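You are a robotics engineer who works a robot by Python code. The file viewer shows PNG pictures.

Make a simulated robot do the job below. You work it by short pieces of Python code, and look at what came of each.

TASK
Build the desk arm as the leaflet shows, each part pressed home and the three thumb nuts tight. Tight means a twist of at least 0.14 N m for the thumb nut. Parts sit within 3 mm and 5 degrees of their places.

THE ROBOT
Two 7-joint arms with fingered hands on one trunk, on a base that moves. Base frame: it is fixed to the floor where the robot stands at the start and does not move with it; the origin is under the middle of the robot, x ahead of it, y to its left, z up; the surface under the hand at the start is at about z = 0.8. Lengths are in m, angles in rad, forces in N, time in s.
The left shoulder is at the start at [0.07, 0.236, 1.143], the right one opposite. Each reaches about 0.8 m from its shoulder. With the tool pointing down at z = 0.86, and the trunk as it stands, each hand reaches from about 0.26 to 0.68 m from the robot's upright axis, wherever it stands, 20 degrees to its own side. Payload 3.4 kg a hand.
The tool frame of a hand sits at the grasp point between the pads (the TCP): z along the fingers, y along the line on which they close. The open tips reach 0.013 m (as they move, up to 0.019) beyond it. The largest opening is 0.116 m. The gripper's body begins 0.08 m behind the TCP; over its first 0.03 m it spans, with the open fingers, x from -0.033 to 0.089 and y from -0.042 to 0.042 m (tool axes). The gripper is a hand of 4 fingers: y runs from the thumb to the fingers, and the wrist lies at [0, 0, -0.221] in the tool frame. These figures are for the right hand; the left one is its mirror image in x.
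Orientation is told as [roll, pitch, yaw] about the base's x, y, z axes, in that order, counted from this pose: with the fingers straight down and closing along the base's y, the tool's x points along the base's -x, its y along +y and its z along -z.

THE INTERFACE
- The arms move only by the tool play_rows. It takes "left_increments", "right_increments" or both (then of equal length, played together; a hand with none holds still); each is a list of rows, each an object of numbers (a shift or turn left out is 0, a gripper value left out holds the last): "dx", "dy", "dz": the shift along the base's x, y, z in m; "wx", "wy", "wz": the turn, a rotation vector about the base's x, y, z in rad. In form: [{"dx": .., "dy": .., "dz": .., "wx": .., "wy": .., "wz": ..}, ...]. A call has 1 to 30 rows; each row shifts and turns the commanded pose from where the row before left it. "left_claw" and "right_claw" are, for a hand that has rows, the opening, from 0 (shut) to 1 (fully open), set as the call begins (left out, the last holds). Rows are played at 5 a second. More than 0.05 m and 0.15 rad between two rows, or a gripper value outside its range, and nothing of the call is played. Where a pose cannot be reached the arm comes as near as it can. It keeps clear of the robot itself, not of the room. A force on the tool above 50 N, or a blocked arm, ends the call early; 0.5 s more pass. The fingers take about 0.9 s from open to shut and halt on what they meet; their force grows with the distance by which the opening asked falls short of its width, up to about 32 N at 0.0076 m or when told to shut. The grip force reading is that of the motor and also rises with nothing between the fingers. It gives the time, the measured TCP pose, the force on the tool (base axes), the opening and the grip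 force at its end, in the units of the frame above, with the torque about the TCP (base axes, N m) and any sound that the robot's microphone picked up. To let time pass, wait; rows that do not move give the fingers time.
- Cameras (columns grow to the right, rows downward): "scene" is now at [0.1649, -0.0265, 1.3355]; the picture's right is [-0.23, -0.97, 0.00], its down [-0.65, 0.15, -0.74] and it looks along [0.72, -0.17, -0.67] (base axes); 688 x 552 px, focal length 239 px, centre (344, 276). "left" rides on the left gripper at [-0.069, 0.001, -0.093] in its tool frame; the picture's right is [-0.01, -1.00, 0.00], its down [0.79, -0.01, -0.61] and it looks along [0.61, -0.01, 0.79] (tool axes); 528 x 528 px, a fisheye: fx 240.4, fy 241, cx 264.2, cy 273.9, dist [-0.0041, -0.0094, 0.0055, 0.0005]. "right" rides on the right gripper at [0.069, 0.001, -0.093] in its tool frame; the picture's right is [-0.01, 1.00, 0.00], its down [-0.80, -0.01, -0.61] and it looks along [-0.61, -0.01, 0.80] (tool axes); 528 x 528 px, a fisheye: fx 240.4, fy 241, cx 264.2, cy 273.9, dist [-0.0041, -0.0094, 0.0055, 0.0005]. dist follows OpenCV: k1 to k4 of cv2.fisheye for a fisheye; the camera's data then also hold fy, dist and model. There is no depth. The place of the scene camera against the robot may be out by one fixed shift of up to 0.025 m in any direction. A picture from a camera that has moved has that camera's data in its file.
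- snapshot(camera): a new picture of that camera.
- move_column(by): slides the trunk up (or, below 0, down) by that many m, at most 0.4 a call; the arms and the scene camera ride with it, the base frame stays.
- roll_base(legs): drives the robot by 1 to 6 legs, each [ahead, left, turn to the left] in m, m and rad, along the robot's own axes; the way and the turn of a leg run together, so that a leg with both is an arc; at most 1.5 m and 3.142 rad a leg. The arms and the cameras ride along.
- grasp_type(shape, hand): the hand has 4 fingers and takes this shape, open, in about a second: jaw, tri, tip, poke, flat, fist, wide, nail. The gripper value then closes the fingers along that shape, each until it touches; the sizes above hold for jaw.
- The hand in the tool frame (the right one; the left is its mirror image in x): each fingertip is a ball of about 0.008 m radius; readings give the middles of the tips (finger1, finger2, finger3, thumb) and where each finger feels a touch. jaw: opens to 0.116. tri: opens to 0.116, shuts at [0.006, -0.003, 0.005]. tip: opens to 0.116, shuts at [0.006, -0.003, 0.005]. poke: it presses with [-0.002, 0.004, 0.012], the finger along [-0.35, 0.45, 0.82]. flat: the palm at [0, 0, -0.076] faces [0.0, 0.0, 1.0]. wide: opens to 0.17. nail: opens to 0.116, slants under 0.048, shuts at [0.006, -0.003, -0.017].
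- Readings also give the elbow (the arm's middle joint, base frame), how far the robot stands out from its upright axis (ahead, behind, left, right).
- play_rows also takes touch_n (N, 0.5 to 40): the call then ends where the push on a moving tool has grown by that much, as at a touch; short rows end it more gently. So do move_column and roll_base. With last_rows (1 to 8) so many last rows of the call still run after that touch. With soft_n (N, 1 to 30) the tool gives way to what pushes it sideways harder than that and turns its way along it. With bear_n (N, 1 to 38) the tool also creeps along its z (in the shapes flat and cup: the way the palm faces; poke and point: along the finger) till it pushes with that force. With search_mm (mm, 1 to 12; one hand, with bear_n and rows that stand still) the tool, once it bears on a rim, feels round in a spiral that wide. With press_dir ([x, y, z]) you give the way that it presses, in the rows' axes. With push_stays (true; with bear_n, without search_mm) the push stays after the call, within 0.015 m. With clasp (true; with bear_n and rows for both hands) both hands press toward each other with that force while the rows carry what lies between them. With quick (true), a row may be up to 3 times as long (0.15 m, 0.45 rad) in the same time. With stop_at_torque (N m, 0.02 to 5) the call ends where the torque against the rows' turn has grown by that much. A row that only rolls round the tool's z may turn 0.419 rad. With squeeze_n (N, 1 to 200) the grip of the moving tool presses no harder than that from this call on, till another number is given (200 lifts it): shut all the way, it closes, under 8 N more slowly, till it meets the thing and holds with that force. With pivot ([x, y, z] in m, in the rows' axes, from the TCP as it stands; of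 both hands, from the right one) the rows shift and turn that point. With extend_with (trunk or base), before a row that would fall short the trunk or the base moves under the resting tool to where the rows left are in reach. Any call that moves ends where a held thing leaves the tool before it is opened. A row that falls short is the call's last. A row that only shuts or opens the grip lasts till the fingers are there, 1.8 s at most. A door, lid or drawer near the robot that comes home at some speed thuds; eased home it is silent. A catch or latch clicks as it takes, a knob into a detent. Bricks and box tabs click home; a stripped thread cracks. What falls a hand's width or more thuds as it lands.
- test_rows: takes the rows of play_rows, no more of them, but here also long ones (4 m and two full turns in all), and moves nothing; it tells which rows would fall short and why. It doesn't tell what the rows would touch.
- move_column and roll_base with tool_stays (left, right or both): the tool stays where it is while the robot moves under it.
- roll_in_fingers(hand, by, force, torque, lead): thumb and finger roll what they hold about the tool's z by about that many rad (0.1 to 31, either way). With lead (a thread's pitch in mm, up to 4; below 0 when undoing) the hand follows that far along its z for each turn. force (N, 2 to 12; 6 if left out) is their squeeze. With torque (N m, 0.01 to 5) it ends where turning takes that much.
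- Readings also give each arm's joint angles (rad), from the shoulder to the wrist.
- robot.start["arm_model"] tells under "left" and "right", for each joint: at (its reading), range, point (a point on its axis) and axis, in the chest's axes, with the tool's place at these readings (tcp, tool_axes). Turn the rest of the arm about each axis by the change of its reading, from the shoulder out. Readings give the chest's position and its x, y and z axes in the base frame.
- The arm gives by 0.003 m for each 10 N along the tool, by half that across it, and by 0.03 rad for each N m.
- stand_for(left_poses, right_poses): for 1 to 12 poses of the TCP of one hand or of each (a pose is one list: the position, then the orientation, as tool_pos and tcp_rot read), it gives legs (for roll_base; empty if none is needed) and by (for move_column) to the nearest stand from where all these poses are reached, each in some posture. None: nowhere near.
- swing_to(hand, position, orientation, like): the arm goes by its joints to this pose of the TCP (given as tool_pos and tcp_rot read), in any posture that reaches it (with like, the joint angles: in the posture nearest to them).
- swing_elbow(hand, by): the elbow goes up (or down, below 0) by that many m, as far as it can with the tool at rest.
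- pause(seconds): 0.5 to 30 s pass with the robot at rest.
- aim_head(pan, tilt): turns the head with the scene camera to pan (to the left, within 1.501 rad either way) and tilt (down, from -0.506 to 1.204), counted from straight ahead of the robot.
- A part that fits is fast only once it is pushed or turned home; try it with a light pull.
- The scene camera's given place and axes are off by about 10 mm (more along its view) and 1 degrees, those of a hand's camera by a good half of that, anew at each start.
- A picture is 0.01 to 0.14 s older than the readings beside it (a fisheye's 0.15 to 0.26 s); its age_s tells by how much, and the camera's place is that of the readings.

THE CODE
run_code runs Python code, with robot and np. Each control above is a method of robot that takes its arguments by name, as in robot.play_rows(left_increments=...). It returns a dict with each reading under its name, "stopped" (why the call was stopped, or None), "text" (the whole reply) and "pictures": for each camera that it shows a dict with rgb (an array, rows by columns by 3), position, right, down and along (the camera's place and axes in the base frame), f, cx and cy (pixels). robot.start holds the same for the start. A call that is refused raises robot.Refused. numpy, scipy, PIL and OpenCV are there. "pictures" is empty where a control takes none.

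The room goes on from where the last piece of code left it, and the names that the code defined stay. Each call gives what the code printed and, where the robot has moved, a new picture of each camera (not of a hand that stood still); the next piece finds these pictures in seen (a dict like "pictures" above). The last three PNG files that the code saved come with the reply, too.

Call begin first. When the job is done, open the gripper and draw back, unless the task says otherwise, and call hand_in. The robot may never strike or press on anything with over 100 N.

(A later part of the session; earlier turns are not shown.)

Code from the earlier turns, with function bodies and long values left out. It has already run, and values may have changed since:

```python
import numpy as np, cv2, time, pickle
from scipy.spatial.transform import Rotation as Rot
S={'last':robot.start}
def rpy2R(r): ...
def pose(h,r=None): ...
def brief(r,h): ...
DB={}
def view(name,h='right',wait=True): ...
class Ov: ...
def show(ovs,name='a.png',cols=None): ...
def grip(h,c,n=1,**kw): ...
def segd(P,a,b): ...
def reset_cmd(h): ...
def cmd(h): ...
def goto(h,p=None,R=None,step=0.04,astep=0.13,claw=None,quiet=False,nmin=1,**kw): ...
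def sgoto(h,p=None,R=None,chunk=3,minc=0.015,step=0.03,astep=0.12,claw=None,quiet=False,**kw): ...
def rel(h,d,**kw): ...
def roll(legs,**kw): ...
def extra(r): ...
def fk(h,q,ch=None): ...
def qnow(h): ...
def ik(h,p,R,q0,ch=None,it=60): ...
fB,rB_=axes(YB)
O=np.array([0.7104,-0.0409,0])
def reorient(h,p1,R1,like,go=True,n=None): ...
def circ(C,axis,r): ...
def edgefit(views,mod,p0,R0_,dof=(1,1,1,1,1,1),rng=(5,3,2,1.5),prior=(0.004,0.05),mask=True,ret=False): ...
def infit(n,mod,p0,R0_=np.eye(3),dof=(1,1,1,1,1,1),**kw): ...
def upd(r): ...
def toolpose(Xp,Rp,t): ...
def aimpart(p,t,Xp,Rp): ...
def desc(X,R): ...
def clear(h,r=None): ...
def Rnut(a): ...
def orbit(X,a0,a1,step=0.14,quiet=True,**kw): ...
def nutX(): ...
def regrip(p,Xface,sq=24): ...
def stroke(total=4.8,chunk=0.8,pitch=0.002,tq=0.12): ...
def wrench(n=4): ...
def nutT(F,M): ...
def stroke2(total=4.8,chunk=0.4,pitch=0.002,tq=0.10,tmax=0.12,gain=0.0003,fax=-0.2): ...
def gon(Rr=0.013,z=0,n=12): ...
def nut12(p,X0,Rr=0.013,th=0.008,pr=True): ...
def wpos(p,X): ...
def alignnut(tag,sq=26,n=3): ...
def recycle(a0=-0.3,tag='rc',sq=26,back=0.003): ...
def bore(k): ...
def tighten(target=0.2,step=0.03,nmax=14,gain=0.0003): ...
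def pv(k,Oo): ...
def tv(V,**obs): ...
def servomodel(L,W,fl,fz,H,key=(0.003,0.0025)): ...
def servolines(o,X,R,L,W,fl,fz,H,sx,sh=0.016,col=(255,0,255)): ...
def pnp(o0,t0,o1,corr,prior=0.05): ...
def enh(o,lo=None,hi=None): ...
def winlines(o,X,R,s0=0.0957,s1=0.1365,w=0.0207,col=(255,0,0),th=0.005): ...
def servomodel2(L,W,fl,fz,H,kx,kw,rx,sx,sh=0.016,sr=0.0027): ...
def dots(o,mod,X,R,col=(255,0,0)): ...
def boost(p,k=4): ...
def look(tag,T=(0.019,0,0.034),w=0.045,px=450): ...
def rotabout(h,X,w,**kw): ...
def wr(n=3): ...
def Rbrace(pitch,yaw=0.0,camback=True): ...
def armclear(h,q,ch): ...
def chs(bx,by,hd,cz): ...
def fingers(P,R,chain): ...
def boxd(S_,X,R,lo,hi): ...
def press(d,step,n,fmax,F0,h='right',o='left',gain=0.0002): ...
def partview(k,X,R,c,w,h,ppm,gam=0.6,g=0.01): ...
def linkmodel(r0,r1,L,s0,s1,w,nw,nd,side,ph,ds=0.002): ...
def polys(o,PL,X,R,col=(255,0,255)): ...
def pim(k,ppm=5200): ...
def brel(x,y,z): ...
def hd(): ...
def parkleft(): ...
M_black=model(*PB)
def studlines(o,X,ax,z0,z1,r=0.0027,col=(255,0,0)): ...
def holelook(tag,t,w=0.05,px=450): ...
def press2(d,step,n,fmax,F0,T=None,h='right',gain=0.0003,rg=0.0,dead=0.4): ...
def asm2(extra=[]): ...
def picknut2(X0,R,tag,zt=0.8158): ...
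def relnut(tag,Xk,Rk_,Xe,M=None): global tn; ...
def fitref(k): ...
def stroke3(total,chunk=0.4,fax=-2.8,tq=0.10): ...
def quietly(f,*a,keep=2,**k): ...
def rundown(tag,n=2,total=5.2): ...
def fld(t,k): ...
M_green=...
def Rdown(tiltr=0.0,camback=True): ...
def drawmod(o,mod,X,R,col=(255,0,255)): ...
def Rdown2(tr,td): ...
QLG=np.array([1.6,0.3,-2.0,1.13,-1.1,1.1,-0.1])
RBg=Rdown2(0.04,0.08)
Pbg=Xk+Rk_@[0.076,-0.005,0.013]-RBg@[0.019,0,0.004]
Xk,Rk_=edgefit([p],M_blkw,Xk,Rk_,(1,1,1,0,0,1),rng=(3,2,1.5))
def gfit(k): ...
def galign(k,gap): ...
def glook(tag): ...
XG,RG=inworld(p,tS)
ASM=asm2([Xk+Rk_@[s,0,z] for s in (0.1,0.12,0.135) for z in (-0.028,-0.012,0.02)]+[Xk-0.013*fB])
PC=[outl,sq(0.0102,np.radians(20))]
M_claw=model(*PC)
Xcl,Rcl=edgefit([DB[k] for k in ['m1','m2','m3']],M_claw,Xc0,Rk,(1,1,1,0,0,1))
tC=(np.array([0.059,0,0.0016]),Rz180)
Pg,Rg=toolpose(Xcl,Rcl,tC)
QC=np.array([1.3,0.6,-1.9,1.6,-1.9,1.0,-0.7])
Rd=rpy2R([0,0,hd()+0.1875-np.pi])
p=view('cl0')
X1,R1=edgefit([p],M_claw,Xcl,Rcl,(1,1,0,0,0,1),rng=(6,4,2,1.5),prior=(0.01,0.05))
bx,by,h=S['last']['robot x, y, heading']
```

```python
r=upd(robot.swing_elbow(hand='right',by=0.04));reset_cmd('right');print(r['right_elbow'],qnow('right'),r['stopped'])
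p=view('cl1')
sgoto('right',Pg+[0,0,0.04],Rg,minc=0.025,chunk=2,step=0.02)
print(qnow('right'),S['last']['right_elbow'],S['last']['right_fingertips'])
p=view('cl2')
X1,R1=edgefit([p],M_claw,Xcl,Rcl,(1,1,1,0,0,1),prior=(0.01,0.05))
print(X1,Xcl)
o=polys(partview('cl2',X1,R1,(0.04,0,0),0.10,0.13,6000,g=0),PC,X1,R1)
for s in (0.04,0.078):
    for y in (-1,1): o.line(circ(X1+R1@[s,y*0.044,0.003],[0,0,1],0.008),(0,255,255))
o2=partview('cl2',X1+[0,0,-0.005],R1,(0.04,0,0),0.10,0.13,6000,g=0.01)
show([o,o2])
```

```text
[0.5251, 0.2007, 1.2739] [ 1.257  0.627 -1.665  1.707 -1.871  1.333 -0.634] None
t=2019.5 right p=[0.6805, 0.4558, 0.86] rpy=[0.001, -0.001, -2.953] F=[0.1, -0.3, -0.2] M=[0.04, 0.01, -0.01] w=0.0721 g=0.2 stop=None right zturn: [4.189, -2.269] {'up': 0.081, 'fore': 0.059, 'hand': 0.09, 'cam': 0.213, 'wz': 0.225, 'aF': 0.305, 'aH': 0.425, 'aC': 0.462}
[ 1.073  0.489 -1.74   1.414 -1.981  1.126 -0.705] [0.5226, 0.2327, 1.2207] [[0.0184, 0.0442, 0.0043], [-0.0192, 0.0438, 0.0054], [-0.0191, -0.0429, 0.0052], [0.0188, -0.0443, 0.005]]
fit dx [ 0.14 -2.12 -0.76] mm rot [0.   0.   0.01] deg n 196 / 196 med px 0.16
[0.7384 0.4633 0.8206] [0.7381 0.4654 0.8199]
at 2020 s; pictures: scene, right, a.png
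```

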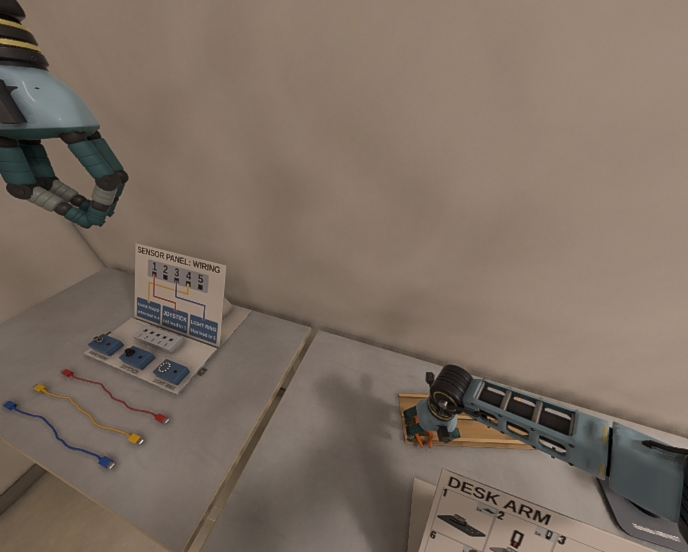

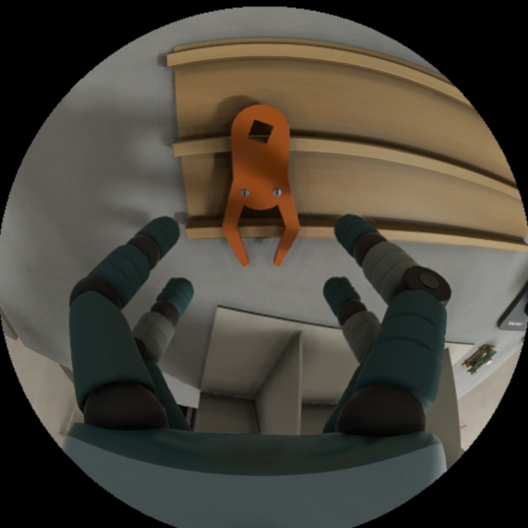

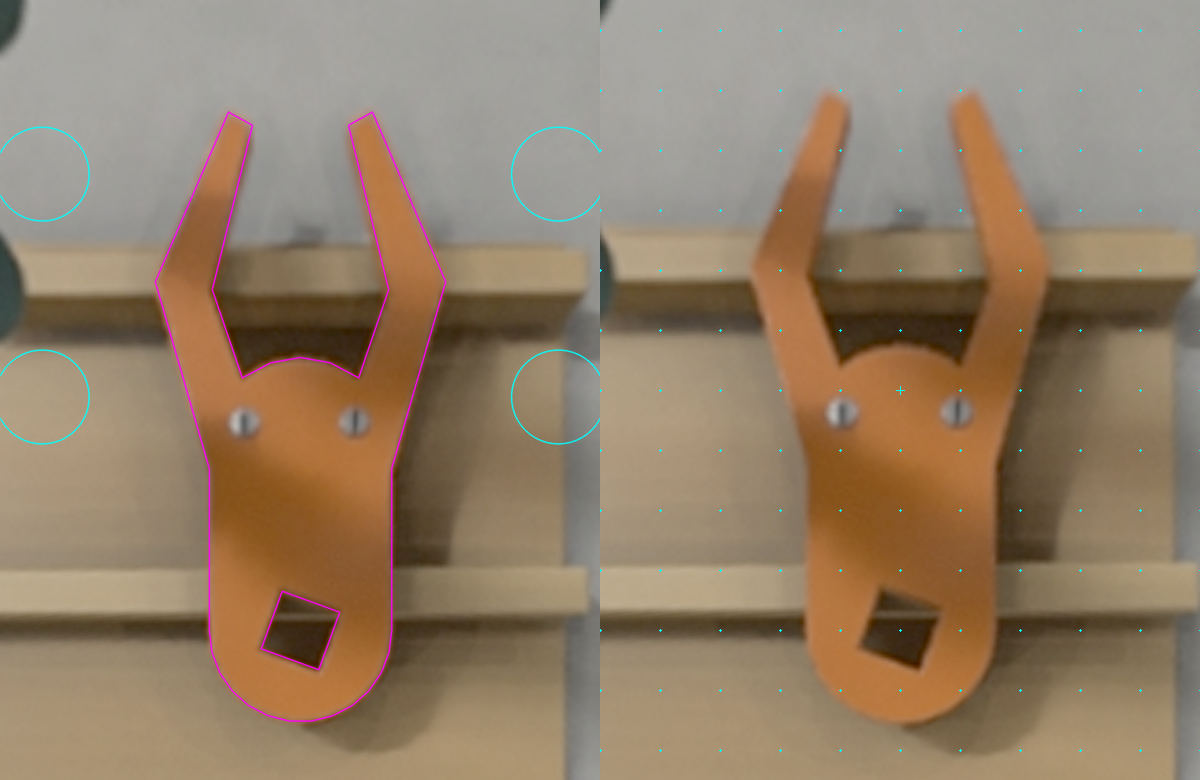

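```python
X1[2]=0.8205 if False else X1[2]
P1,Rr=aimpart(p,tC,X1,R1)
goto('right',P1+[0,0,0.012],Rr,step=0.01,touch_n=3,claw=0.56)
p=view('cl3');X2,R2=edgefit([p],M_claw,X1,R1,(1,1,1,0,0,1),prior=(0.01,0.05));print(X2)
P1,Rr=aimpart(p,tC,X2,R2)
r=goto('right',P1,Rr,step=0.003,touch_n=2.5)
assert not r['stopped']
p=view('cl4');infit('cl4',M_claw,tC[0],tC[1],(1,1,1,0,0,1))
r=grip('right',0.0,n=8,squeeze_n=26);print(r['right_fingertips'],r.get('right_touch'))
p=view('cl5');infit('cl5',M_claw,tC[0],tC[1])
r=rel('right',[0,0,0.03],step=0.006);print(r['right_fingertips'],r.get('right_touch'))
p=view('cl6');t=infit('cl6',M_claw,tC[0],tC[1])
print(clear('right'))
```

```text
t=2021.5 right p=[0.681, 0.4537, 0.8335] rpy=[0.001, -0.001, -2.953] F=[-0.1, -0.3, -0.4] M=[0.01, 0.03, 0.01] w=0.0644 g=0.1 stop=None right zturn: [4.189, -2.269]
fit dx [ 0.21  0.48 -0.09] mm rot [0.   0.   0.08] deg n 195 / 196 med px 0.18
[0.7381 0.4637 0.8207]
t=2023.3 right p=[0.6802, 0.4523, 0.8226] rpy=[0.002, -0.001, -2.965] F=[0.8, -0.6, 0.3] M=[-0.01, 0.0, 0.01] w=0.0644 g=0.0 stop=None right zturn: [4.189, -2.269]
fit dx [ 1.19  0.78 -0.23] mm rot [ 0.    0.   -0.45] deg n 194 / 196 med px 0.17
  in tool [57.8 -0.8  1.4] [  0.     0.   179.55]
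t=2027.0 right p=[0.6801, 0.4523, 0.8225] rpy=[0.002, -0.001, -2.965] F=[0.6, -0.1, 0.2] M=[-0.02, 0.0, 0.03] w=0.031 g=25.9 stop=None left_mean force: [0.06, -0.22, 0.1] | right_mean force: [-0.06, 0.07, 0.06] | right_touch: [[0.0175, 0.0202, 0.0047], [-0.0163, 0.0173, 0.0044], [-0.0163, -0.0142, 0.0036], [0.0187, -0.0175, 0.0034]] | right zturn: [4.189, -2.269]
[[0.0188, 0.0253, 0.0047], [-0.019, 0.0216, 0.0047], [-0.0185, -0.0194, 0.0038], [0.0195, -0.0217, 0.004]] [[0.0175, 0.0202, 0.0047], [-0.0163, 0.0173, 0.0044], [-0.0163, -0.0142, 0.0036], [0.0187, -0.0175, 0.0034]]
fit dx [ 0.77 -1.61 -0.82] mm rot [-0.89  0.15 -0.26] deg n 170 / 196 med px 0.21
  in tool [58.2  1.6  0.8] [ -0.23  -1.4  179.74]
t=2029.0 right p=[0.6803, 0.4522, 0.8515] rpy=[0.002, 0.0, -2.965] F=[-0.7, 0.2, -0.3] M=[0.0, -0.02, -0.01] w=0.0308 g=26.6 stop=None right_touch: [[0.0171, 0.0212, 0.0044], [-0.0178, 0.0174, 0.0043], [-0.0165, -0.0153, 0.0034], [0.0175, -0.017, 0.0042]] | right zturn: [4.189, -2.269]
[[0.0188, 0.0253, 0.0047], [-0.019, 0.0216, 0.0047], [-0.019, -0.0199, 0.0043], [0.0195, -0.0217, 0.004]] [[0.0171, 0.0212, 0.0044], [-0.0178, 0.0174, 0.0043], [-0.0165, -0.0153, 0.0034], [0.0175, -0.017, 0.0042]]
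fit dx [ 0.67 -1.52  0.1 ] mm rot [-1.04  0.89 -0.42] deg n 174 / 196 med px 0.22
  in tool [58.3  1.5  1.7] [ -1.39  -1.63 179.57]
{'up': 0.082, 'fore': 0.055, 'hand': 0.09, 'cam': 0.217, 'wz': 0.216, 'aF': 0.309, 'aH': 0.421, 'aC': 0.457}
at 2029 s; pictures: scene, right
```

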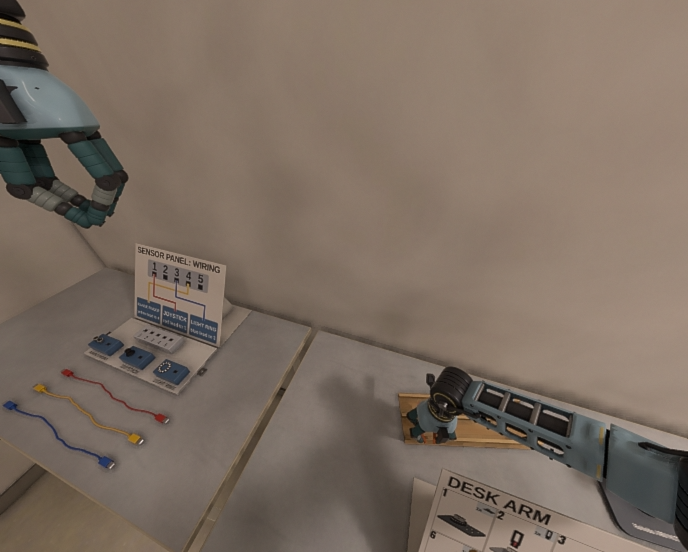

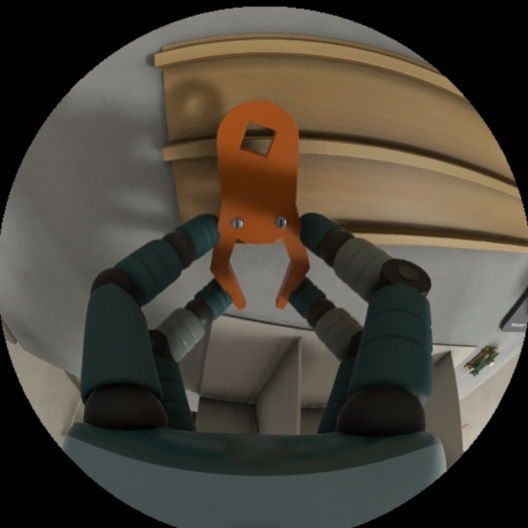

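```python
tC=t
p_,R_=cmd('right')
sgoto('right',np.r_[p_[:2],1.19],minc=0.03)
sgoto('right',brel(0.47,-0.30,1.19),minc=0.03)
bx,by,h=S['last']['robot x, y, heading']
roll([[0.18-bx,0.168-by,0]])
roll([[0,0,-0.8-hd()]])
print(clear('right'),clear('left'),qnow('right'),pose('right')[0])
p=view('cl7');t=infit('cl7',M_claw,tC[0],tC[1])
```

```text
t=2034.1 right p=[0.682, 0.4535, 1.189] rpy=[0.002, 0.0, -2.963] F=[-0.9, -0.7, 0.7] M=[-0.03, 0.02, 0.01] w=0.0306 g=26.2 stop=None right_touch: [[0.0166, 0.0208, 0.0051], [-0.0169, 0.0183, 0.0042], [-0.0159, -0.0151, 0.0035], [0.0184, -0.0183, 0.0033]] | right zturn: [3.665, -2.269] {'up': 0.22, 'fore': 0.242, 'hand': 0.163, 'cam': 0.273, 'wz': 0.554, 'aF': 0.352, 'aH': 0.52, 'aC': 0.554}
t=2038.4 right p=[0.694, 0.2698, 1.1884] rpy=[-0.001, -0.003, -2.963] F=[-1.2, -0.3, -1.2] M=[0.0, -0.04, 0.03] w=0.0306 g=26.3 stop=None right_touch: [[0.0169, 0.021, 0.0054], [-0.0172, 0.0183, 0.0045], [-0.0179, -0.0153, 0.0042], [0.0181, -0.0177, 0.0036]] | right zturn: [4.014, -1.92] {'up': 0.224, 'fore': 0.244, 'hand': 0.184, 'cam': 0.294, 'wz': 0.553, 'aF': 0.34, 'aH': 0.36, 'aC': 0.396}
base [0.1805, 0.1703, -0.008] None right_touch: [[0.0169, 0.0209, 0.0051], [-0.0162, 0.0182, 0.0045], [-0.0164, -0.0141, 0.005], [0.0185, -0.0185, 0.0041]]
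base [0.1829, 0.1724, -0.788] None right_touch: [[0.0171, 0.0201, 0.0038], [-0.0171, 0.0173, 0.0041], [-0.0174, -0.0153, 0.0036], [0.0176, -0.0182, 0.0039]]
{'up': 0.459, 'fore': 0.535, 'hand': 0.451, 'cam': 0.511, 'wz': 0.553, 'aF': 0.479, 'aH': 0.405, 'aC': 0.399} {'up': 0.237, 'fore': 0.398, 'hand': 0.402, 'cam': 0.505, 'wz': 0.784, 'aF': 0.568, 'aH': 0.485, 'aC': 0.499} [ 1.559  1.124 -1.375  1.813 -1.532  1.751 -1.061] [ 0.2968 -0.3725  1.1884]
fit dx [-0.77  0.25  0.42] mm rot [0.11 0.82 0.02] deg n 164 / 196 med px 0.23
  in tool [59.1  1.3  2.1] [ -2.67  -1.46 179.57]
at 2046 s; pictures: scene, right, left
```

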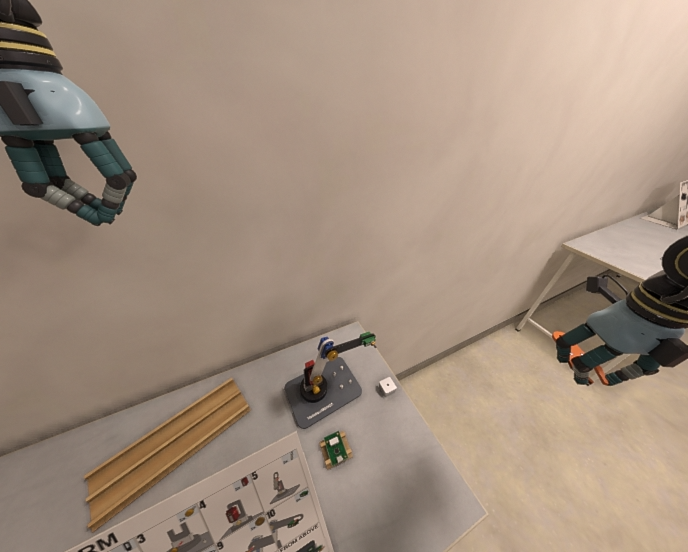

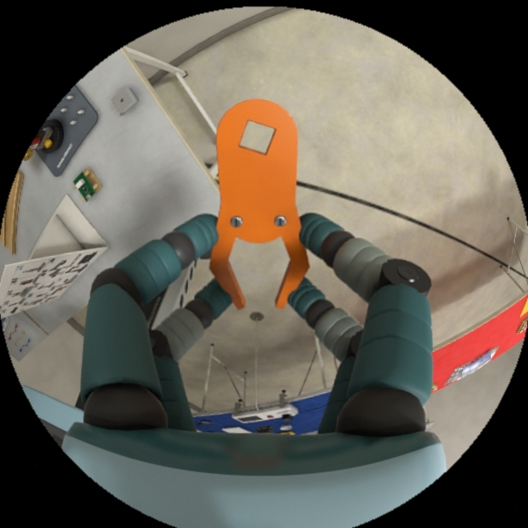

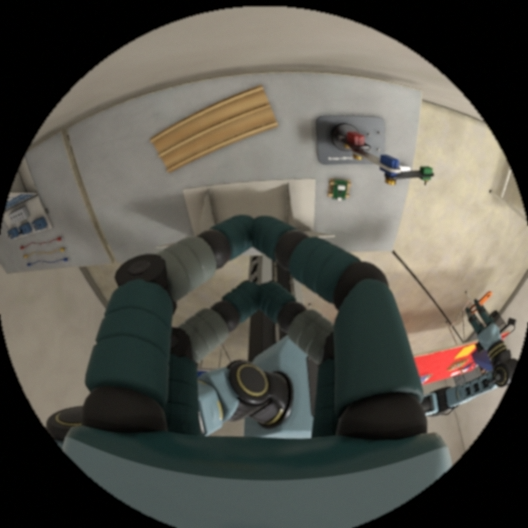

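```python
tC=((tC[0]+t[0])/2,Rot.from_matrix([tC[1],t[1]]).mean().as_matrix())
Rz70=Rot.from_euler('z',70,degrees=True).as_matrix()
Rclaw=RG@Rz70;Xsh=XG+RG@[0.0056,0,0]
print(desc(Xsh,Rclaw))
Pm,Rm=toolpose(Xsh,Rclaw,tC)
QBC=np.array([1.15,0.8,-1.9,1.7,-1.5,-0.4,-1.9])
reorient('right',np.array([0.45,-0.28,1.04]),Rm,QBC)
sgoto('right',Pm-0.085*Rclaw[:,2]+[0,0,0.02]+0.05*rB_,Rm)
p=view('cl8')
sgoto('right',Pm-0.075*Rclaw[:,2]+[0,0,-0.04],Rm)
p=view('cl9')
show([partview(k,XG,RG,(0,0,0),0.07,0.09,9000,g=0.005) for k in ['cl8','cl9']])
```

```text
r=158.8 d=-63.4 z=1008.6 roll=172.28 pitch_up=-2.40 yaw_left=-0.21
q1 [ 1.    0.96 -1.95  1.68 -1.78 -0.86 -1.95] err 0.0
leaf 0.34 asm 0.166 wrist z 1.024 every row is in reach
t=2054.5 right p=[0.4321, -0.29, 1.0549] rpy=[0.584, 1.452, -2.572] F=[-0.5, -0.7, -0.7] M=[-0.02, -0.01, -0.01] w=0.031 g=26.0 stop=None right_touch: [[0.0173, 0.0214, 0.0042], [-0.0164, 0.0168, 0.0039], [-0.0172, -0.0153, 0.0034], [0.0178, -0.0188, 0.0038]] | right hand out of reach, approached as far as the arm can: row 7 (row 7: joint 7 at its end (1 is at the shoulder); short by 0.006 m and 0.052 rad) | right zturn: [5.934, 0.0]
[-0.227  0.19   0.075  1.859 -1.574  0.805 -3.014]
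HALT t=2055.3 right p=[0.438, -0.2853, 1.0489] rpy=[0.514, 1.446, -2.652] F=[-0.7, 0.4, -0.3] M=[-0.01, 0.01, 0.02] w=0.031 g=26.1 stop=None right_touch: [[0.0179, 0.0208, 0.0039], [-0.0173, 0.0166, 0.0035], [-0.0169, -0.0151, 0.0035], [0.0181, -0.019, 0.0043]] | right hand out of reach, approached as far as the arm can: row 1 (row 1: joint 7 at its end (1 is at the shoulder); short by 0.018 m and 0.052 rad) | right zturn: [6.283, 0.0] {'up': 0.415, 'fore': 0.37, 'hand': 0.303, 'cam': 0.347, 'wz': 0.217, 'aF': 0.34, 'aH': 0.238, 'aC': 0.259}
Traceback (most recent call last):
  File "code238", line 8, in <module>
    sgoto('right',Pm-0.085*Rclaw[:,2]+[0,0,0.02]+0.05*rB_,Rm)
    ~~~~~^^^^^^^^^^^^^^^^^^^^^^^^^^^^^^^^^^^^^^^^^^^^^^^^^^^^
  File "code29", line 42, in sgoto
    print('HALT',brief(r,h),extra(r),c);raise RuntimeError('halt')
                                        ^^^^^^^^^^^^^^^^^^^^^^^^^^
RuntimeError: halt
at 2055 s; pictures: scene, right
```

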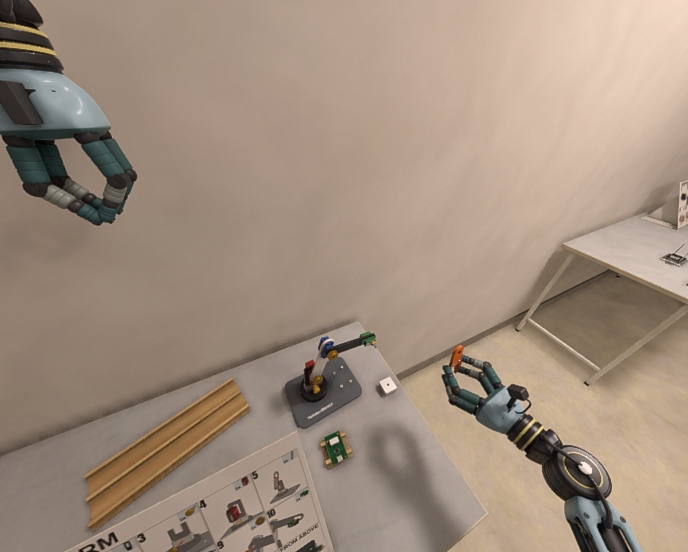

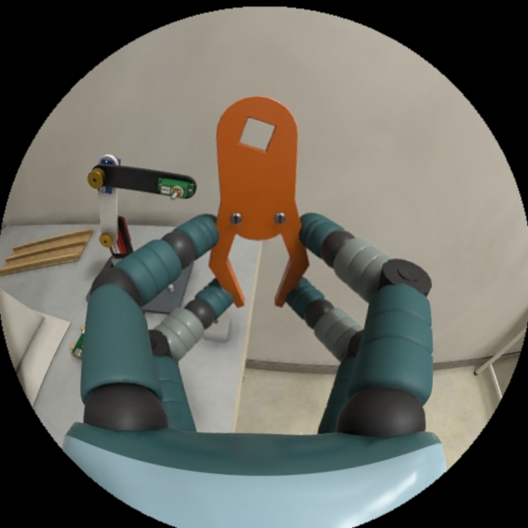

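```python
print(S['last']['right_elbow'],qnow('right'))
for i in range(3):
    r=upd(robot.swing_elbow(hand='right',by=0.1));reset_cmd('right');print(r['right_elbow'],qnow('right'),r['stopped'],extra(r)[-120:])
    if qnow('right')[2]<-1.7: break
```

```text
[-0.0172, -0.0847, 1.0886] [-0.229  0.312 -0.031  1.855 -1.491  0.661 -3.012]
[-0.0172, -0.0847, 1.0886] [-0.229  0.312 -0.031  1.854 -1.492  0.661 -3.012] None -0.0172, -0.0151, 0.0044], [0.0178, -0.0192, 0.0039]] | right hand out of reach, approached as far as the arm can: row 1
[-0.0172, -0.0847, 1.0886] [-0.229  0.312 -0.031  1.854 -1.492  0.661 -3.012] None -0.0171, -0.0152, 0.0037], [0.0178, -0.0189, 0.0036]] | right hand out of reach, approached as far as the arm can: row 1
[-0.0172, -0.0847, 1.0886] [-0.229  0.312 -0.031  1.854 -1.492  0.661 -3.012] None [-0.0172, -0.015, 0.0038], [0.0179, -0.0189, 0.0032]] | right hand out of reach, approached as far as the arm can: row 1
at 2058 s; pictures: scene
```

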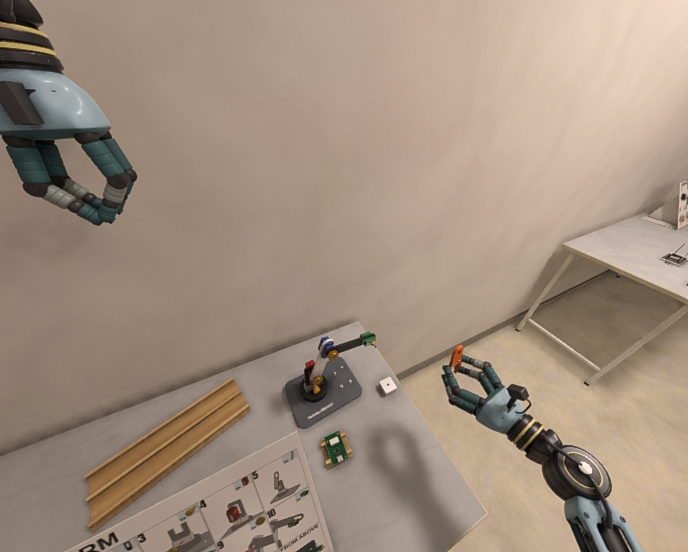

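```python
p_,R_=cmd('right')
goto('right',p_,R_@Rot.from_euler('z',0.7).as_matrix(),quiet=True);print(S['last']['right_elbow'],qnow('right'))
for i in range(4):
    r=upd(robot.swing_elbow(hand='right',by=0.07));reset_cmd('right');print(r['right_elbow'],qnow('right'),r['stopped'],extra(r)[-80:])
    if qnow('right')[2]<-1.8: break
```

```text
[-0.0222, -0.0899, 1.0916] [-0.227  0.353 -0.059  1.85  -1.447  0.63  -2.321]
[-0.0623, -0.1796, 1.1522] [-0.096  0.789 -0.435  1.848 -0.663  0.267 -2.787] None [-0.0173, 0.0171, 0.0039], [-0.017, -0.0144, 0.0041], [0.0185, -0.0195, 0.0039]]
[-0.0608, -0.1893, 1.1563] [-0.07   0.826 -0.482  1.848 -0.508  0.246 -2.915] None 194, 0.0042]] | right hand out of reach, approached as far as the arm can: row 1
[-0.0608, -0.1893, 1.1563] [-0.068  0.826 -0.482  1.848 -0.51   0.246 -2.913] None 185, 0.0046]] | right hand out of reach, approached as far as the arm can: row 1
[-0.0608, -0.1893, 1.1563] [-0.068  0.826 -0.482  1.848 -0.51   0.246 -2.913] None 191, 0.0034]] | right hand out of reach, approached as far as the arm can: row 1
at 2064 s; pictures: scene, right
```

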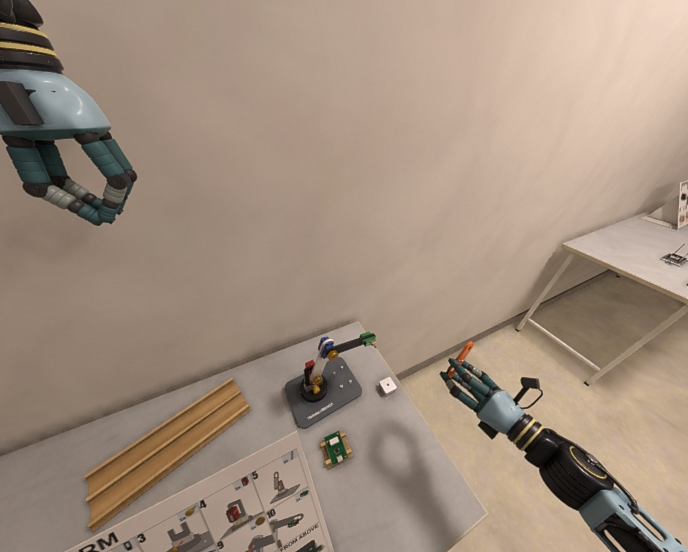

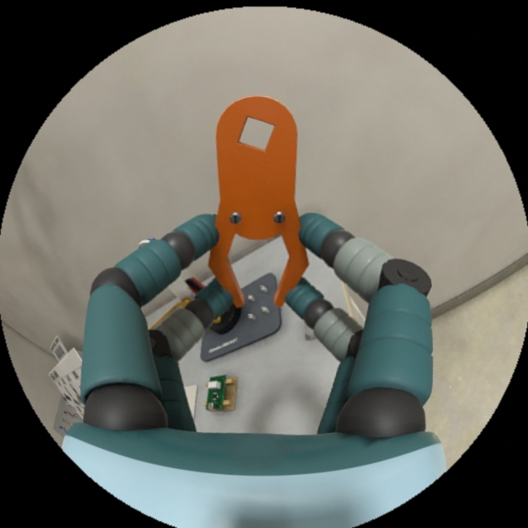

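```python
def R2rpy(R): return [float(x) for x in Rot.from_matrix(R@rpy2R([0,0,0]).T).as_euler('xyz')]
print(R2rpy(pose('right')[1]),S['last']['right_tcp_rot'])
sgoto('right',np.array([0.39,-0.33,1.08]));print(qnow('right'))
Pt=np.array([0.40,-0.32,1.08])
q1,e=ik('right',Pt,Rm,np.array([1.0,0.96,-1.95,1.68,-1.78,-0.86,-1.95]));q0=qnow('right');print(np.round(q1,2),e)
for s in np.linspace(0,1,7):
    P,R,pts,_=fk('right',q0+(q1-q0)*s);print(np.round(P,3),np.round(pts[3],2),round(segd(ASM,P,P-0.25*R[:,2]),3))
```

```text
[-1.3929999999999998, 0.919, 1.6910000000000003] [-1.393, 0.919, 1.691]
t=2065.2 right p=[0.3898, -0.3311, 1.0814] rpy=[-1.393, 0.919, 1.695] F=[0.1, -0.3, -0.2] M=[-0.02, 0.02, 0.01] w=0.0308 g=26.4 stop=None right_touch: [[0.0167, 0.0212, 0.004], [-0.0167, 0.017, 0.0031], [-0.017, -0.0157, 0.0035], [0.0176, -0.0194, 0.0041]] | right zturn: [6.283, -0.698] {'up': 0.458, 'fore': 0.445, 'hand': 0.364, 'cam': 0.453, 'wz': 0.249, 'aF': 0.403, 'aH': 0.304, 'aC': 0.342}
[-0.22   0.929 -0.218  1.883 -0.583  0.387 -2.728]
[ 1.12  1.19 -2.    1.79 -1.93 -0.83 -1.77] 1.4110332909945568e-06
[ 0.389 -0.329  1.082] [-0.09 -0.19  1.18] 0.252
[ 0.422 -0.319  1.048] [-0.07 -0.22  1.19] 0.211
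[ 0.439 -0.32   1.03 ] [-0.05 -0.24  1.2 ] 0.194
[ 0.445 -0.327  1.029] [-0.04 -0.26  1.22] 0.194
[ 0.441 -0.334  1.042] [-0.03 -0.28  1.24] 0.203
[ 0.427 -0.332  1.061] [-0.03 -0.29  1.26] 0.217
[ 0.4  -0.32  1.08] [-0.03 -0.29  1.28] 0.238
at 2065 s; pictures: scene, right
```

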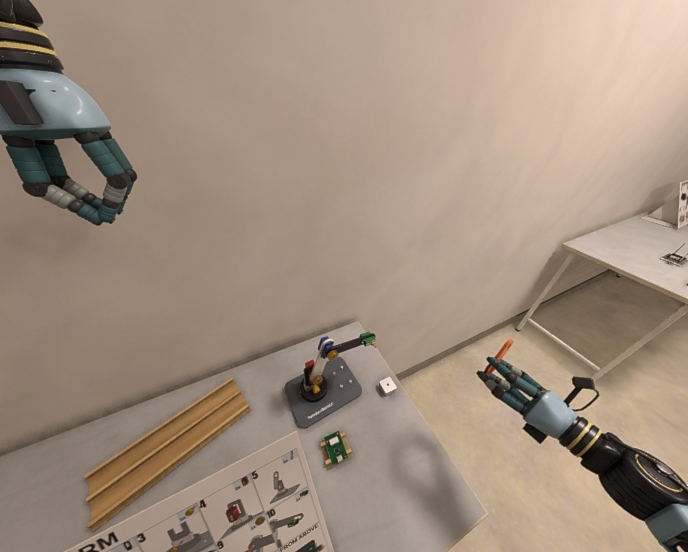

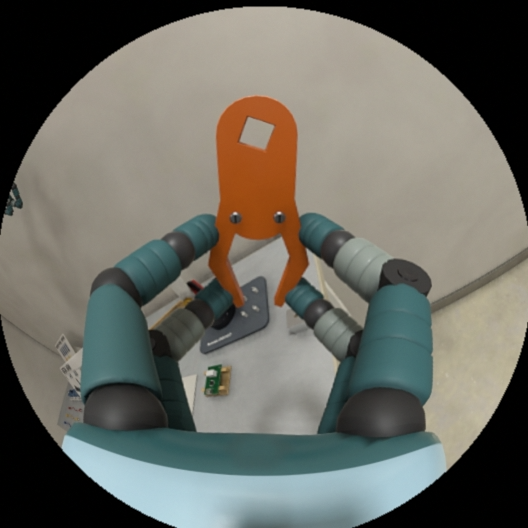

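```python
r=upd(robot.swing_to(hand='right',position=[float(x) for x in Pt],orientation=R2rpy(Rm),like=[float(x) for x in q1]));reset_cmd('right');print(brief(r,'right'),qnow('right'),r['right_elbow'])
sgoto('right',Pm-0.085*Rclaw[:,2]+[0,0,0.02]+0.05*rB_,Rm);print(qnow('right'))
p=view('cl8')
sgoto('right',Pm-0.075*Rclaw[:,2]+[0,0,-0.04],Rm);print(qnow('right'))
p=view('cl9')
show([partview(k,XG,RG,(0,0,0),0.07,0.09,9000,g=0.005) for k in ['cl8','cl9']])
```

```text
Traceback (most recent call last):
  File "code242", line 1, in <module>
    r=upd(robot.swing_to(hand='right',position=[float(x) for x in Pt],orientation=R2rpy(Rm),like=[float(x) for x in q1]));reset_cmd('right');print(brief(r,'right'),qnow('right'),r['right_elbow'])
          ~~~~~~~~~~~~~~^^^^^^^^^^^^^^^^^^^^^^^^^^^^^^^^^^^^^^^^^^^^^^^^^^^^^^^^^^^^^^^^^^^^^^^^^^^^^^^^^^^^^^^^^^^^^^^^
Refused: it found no way there; nothing moved
at 2065 s; pictures: scene
```

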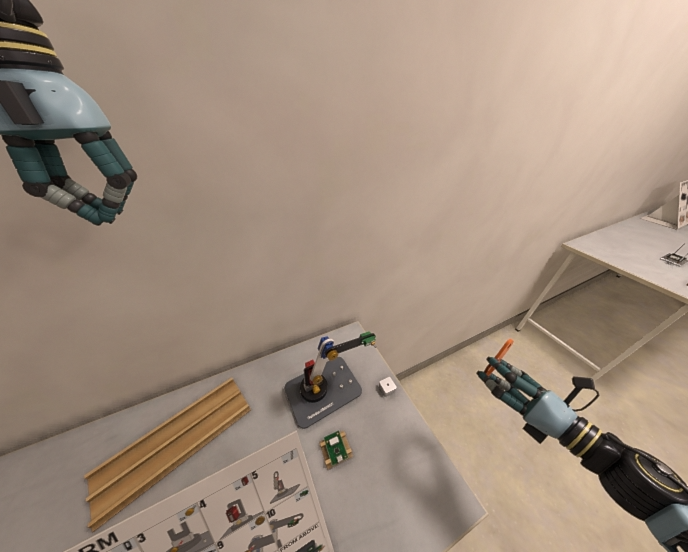

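```python
def swing(h,q):
    P,R,_,_=fk(h,q)
    r=upd(robot.swing_to(hand=h,position=[float(x) for x in P],orientation=R2rpy(R),like=[float(x) for x in q]));reset_cmd(h);print(brief(r,h),qnow(h),r[h+'_elbow']);return r
q0=qnow('right')
swing('right',(q0+q1)/2)
swing('right',q1)
```

```text
t=2067.3 right p=[0.445, -0.3285, 1.0282] rpy=[-0.71, 1.236, 2.207] F=[0.5, 0.6, -0.9] M=[0.0, 0.01, -0.04] w=0.0306 g=26.0 stop=None [ 0.422  1.058 -1.089  1.843 -1.265 -0.225 -2.257] [-0.0429, -0.2585, 1.2151]
t=2069.0 right p=[0.398, -0.3193, 1.0819] rpy=[2.044, 1.429, -1.145] F=[-0.4, 0.8, 0.0] M=[0.0, 0.01, 0.02] w=0.0307 g=25.9 stop=None [ 1.072  1.215 -1.944  1.813 -1.944 -0.812 -1.775] [-0.0425, -0.2885, 1.2841]
at 2069 s; pictures: scene, right
```

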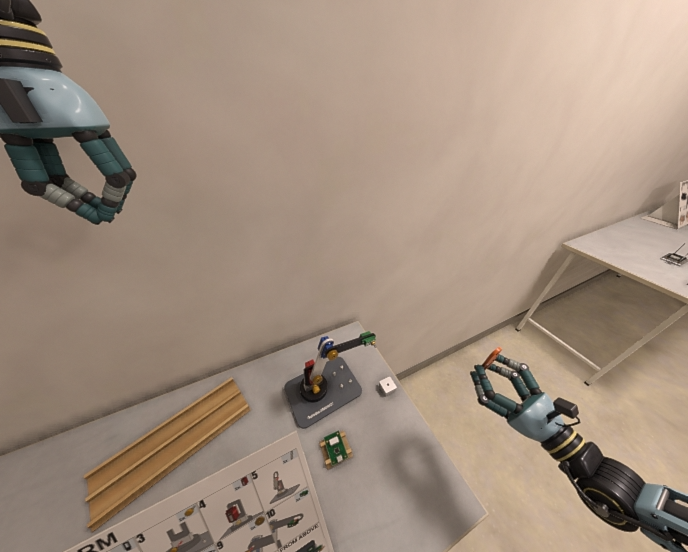

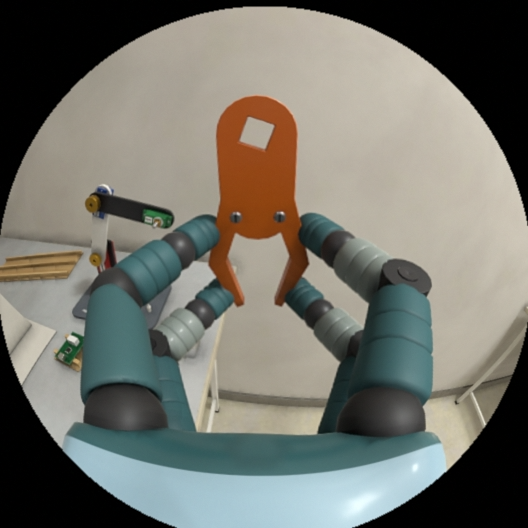

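```python
sgoto('right',Pm-0.065*Rclaw[:,2]+[0,0,0.01]+0.05*rB_,Rm);print(qnow('right'))
p=view('cl8')
sgoto('right',Pm-0.06*Rclaw[:,2]+[0,0,-0.04],Rm);print(qnow('right'))
p=view('cl9')
show([partview(k,XG,RG,(0,0,0),0.07,0.09,9000,g=0.005) for k in ['cl8','cl9']])
```

```text
t=2073.2 right p=[0.5463, -0.2483, 0.9565] rpy=[2.05, 1.431, -1.139] F=[-0.5, 0.5, -0.7] M=[0.02, -0.01, -0.03] w=0.0307 g=25.8 stop=None right_touch: [[0.0172, 0.0214, 0.0036], [-0.0167, 0.017, 0.0043], [-0.0166, -0.0148, 0.0035], [0.0174, -0.0191, 0.0041]] | right zturn: [4.887, -1.222] {'up': 0.417, 'fore': 0.268, 'hand': 0.256, 'cam': 0.272, 'wz': 0.086, 'aF': 0.229, 'aH': 0.127, 'aC': 0.128}
[ 0.815  0.48  -1.84   1.121 -1.801 -0.881 -1.878]
t=2074.9 right p=[0.5511, -0.1981, 0.9082] rpy=[2.051, 1.43, -1.129] F=[-0.7, -0.4, 0.2] M=[0.0, 0.04, 0.0] w=0.0307 g=26.1 stop=None right_touch: [[0.0172, 0.0208, 0.004], [-0.0168, 0.0175, 0.0041], [-0.017, -0.0142, 0.0044], [0.0166, -0.0195, 0.0044]] | right zturn: [4.887, -1.222] {'up': 0.36, 'fore': 0.216, 'hand': 0.209, 'cam': 0.224, 'wz': 0.038, 'aF': 0.238, 'aH': 0.142, 'aC': 0.125}
[ 0.695  0.274 -1.878  0.855 -1.817 -0.981 -1.857]
at 2075 s; pictures: scene, right, a.png
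```

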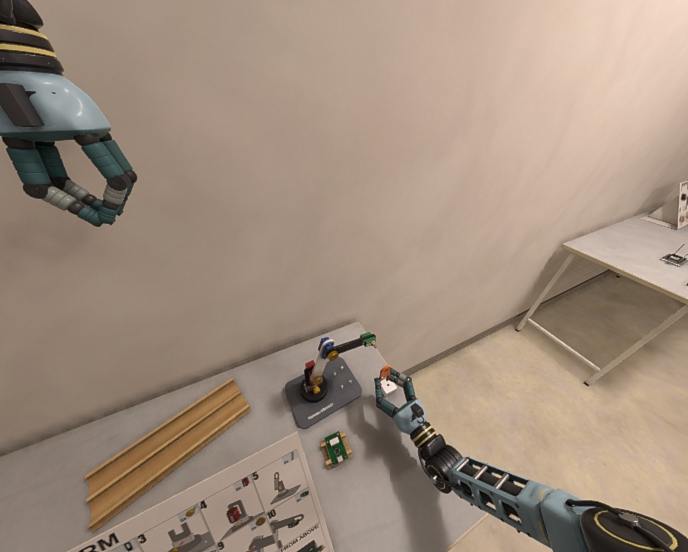

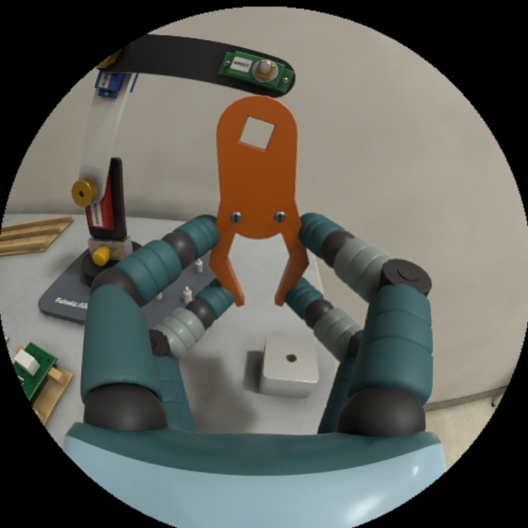

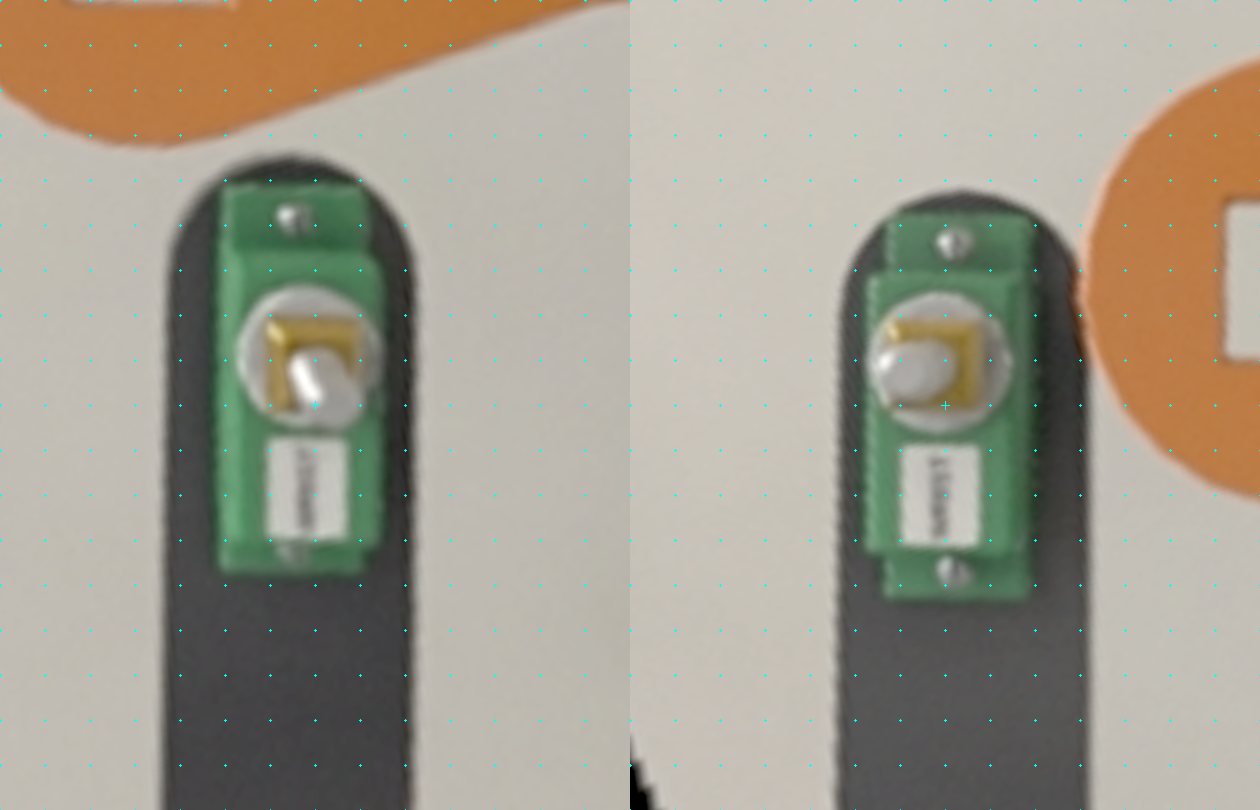

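```python
sgoto('right',Pm-0.05*Rclaw[:,2],Rm)
X1,R1=edgefit([DB['cl8'],DB['cl9']],M_black,Xk,Rk_,(1,1,1,0,0,1));print(desc(X1,R1),'| was',desc(Xk,Rk_))
X2,R2=edgefit([DB['cl8'],DB['cl9']],M_green,XG,RG,(1,1,1,0,0,1));print(desc(X2,R2),'| was',desc(XG,RG))
print((Pbg-O)@rB_,(Pbg-O)@fB)
Pb0=Pbg+0.016*fB-0.003*rB_
reorient('left',Pb0+[0,0,0.19],RBg,QLG)
print(clear('left'))
```

```text
t=2076.4 right p=[0.5611, -0.2012, 0.9465] rpy=[2.044, 1.427, -1.136] F=[-0.4, 0.4, -0.1] M=[0.01, 0.01, 0.0] w=0.0304 g=26.7 stop=None right_touch: [[0.0172, 0.0212, 0.0042], [-0.0166, 0.0171, 0.0038], [-0.0168, -0.0147, 0.0039], [0.0172, -0.0192, 0.0037]] | right zturn: [4.887, -1.047] {'up': 0.392, 'fore': 0.219, 'hand': 0.21, 'cam': 0.225, 'wz': 0.076, 'aF': 0.216, 'aH': 0.114, 'aC': 0.11}
fit dx [-0.34 -1.01  1.47] mm rot [0.   0.   0.48] deg n 371 / 504 med px 0.28
r=39.9 d=-50.6 z=1036.5 roll=102.71 pitch_up=-1.04 yaw_left=2.18 | was r=40.0 d=-52.1 z=1035.4 roll=102.23 pitch_up=-1.02 yaw_left=2.19
fit dx [ 1.09  1.42 -5.82] mm rot [0.   0.   0.24] deg n 220 / 258 med px 0.26
r=154.1 d=-69.2 z=1007.9 roll=102.50 pitch_up=-1.03 yaw_left=2.18 | was r=153.3 d=-63.5 z=1009.8 roll=102.26 pitch_up=-1.02 yaw_left=2.19
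0.11572130130747366 -0.015803861500287047
q1 [ 1.94  0.34 -1.96  1.06 -1.06  1.5  -0.17] err 0.0
leaf 0.301 asm 0.173 wrist z 1.467 every row is in reach
t=2086.6 left p=[0.6781, -0.1522, 1.2171] rpy=[-0.039, 0.076, -0.031] F=[-0.6, 0.2, 0.5] M=[-0.01, -0.03, -0.01] w=0.0 g=19.2 stop=None right_touch: [[0.0167, 0.0206, 0.0037], [-0.0165, 0.017, 0.0047], [-0.0173, -0.0151, 0.0044], [0.0177, -0.0192, 0.0034]] | left zturn: [2.793, -3.316]
[ 2.009  0.319 -2.079  1.068 -0.953  1.456 -0.202]
{'up': 0.235, 'fore': 0.348, 'hand': 0.283, 'cam': 0.378, 'wz': 0.581, 'aF': 0.326, 'aH': 0.232, 'aC': 0.253}
at 2087 s; pictures: scene, right, left
```

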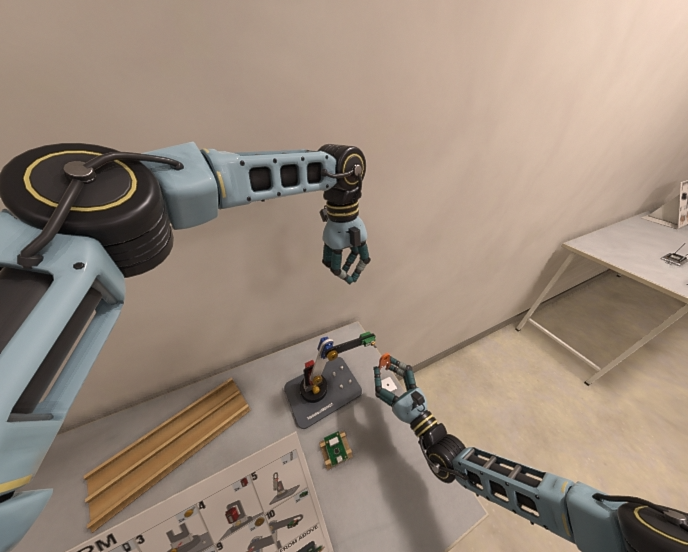

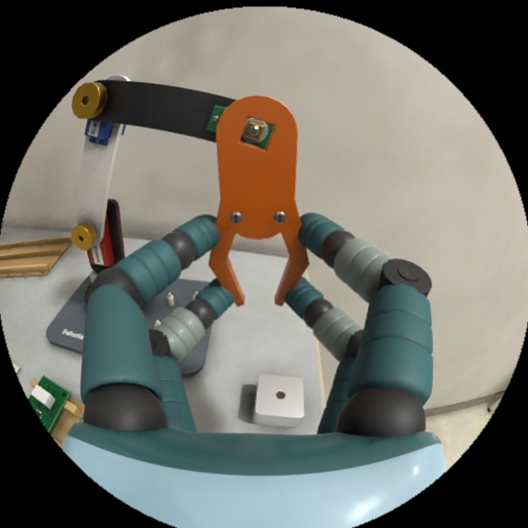

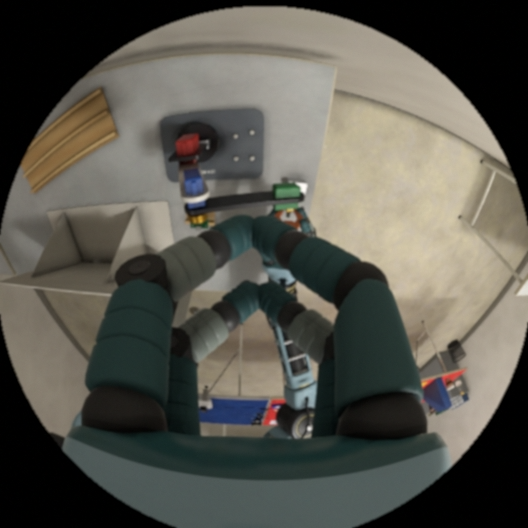

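```python
sgoto('left',Pb0+[0,0,0.07],minc=0.0)
pl=view('cl10','left')
r=goto('left',Pb0,step=0.01,touch_n=2.5)
pl2=view('cl11','left')
ovs=[]
for k in ['cl10','cl11']:
    o=Ov(DB[k],XG+0.01*RG[:,2]-0.008*RG[:,1],RG[:,0],-RG[:,2],0.12,0.08,7000,0.6).grid(0.005)
    ovs.append(o)
show(ovs)
```

```text
t=2088.6 left p=[0.6763, -0.1504, 1.0958] rpy=[-0.035, 0.077, -0.032] F=[-0.3, 0.5, -0.4] M=[-0.02, 0.0, 0.0] w=0.0 g=20.1 stop=None right_touch: [[0.0166, 0.0202, 0.0041], [-0.0173, 0.0169, 0.0033], [-0.0166, -0.0152, 0.0033], [0.017, -0.0195, 0.0035]] | left zturn: [2.793, -3.316] {'up': 0.23, 'fore': 0.287, 'hand': 0.23, 'cam': 0.319, 'wz': 0.46, 'aF': 0.216, 'aH': 0.117, 'aC': 0.151}
t=2092.5 left p=[0.6756, -0.1503, 1.0269] rpy=[-0.035, 0.076, -0.032] F=[-0.1, -0.1, 0.6] M=[-0.01, 0.01, -0.01] w=0.0 g=19.9 stop=None right_touch: [[0.0173, 0.0215, 0.004], [-0.0172, 0.0173, 0.0041], [-0.0166, -0.0147, 0.0041], [0.0172, -0.0189, 0.0042]] | left zturn: [2.793, -3.316]
at 2093 s; pictures: scene, left, a.png
```

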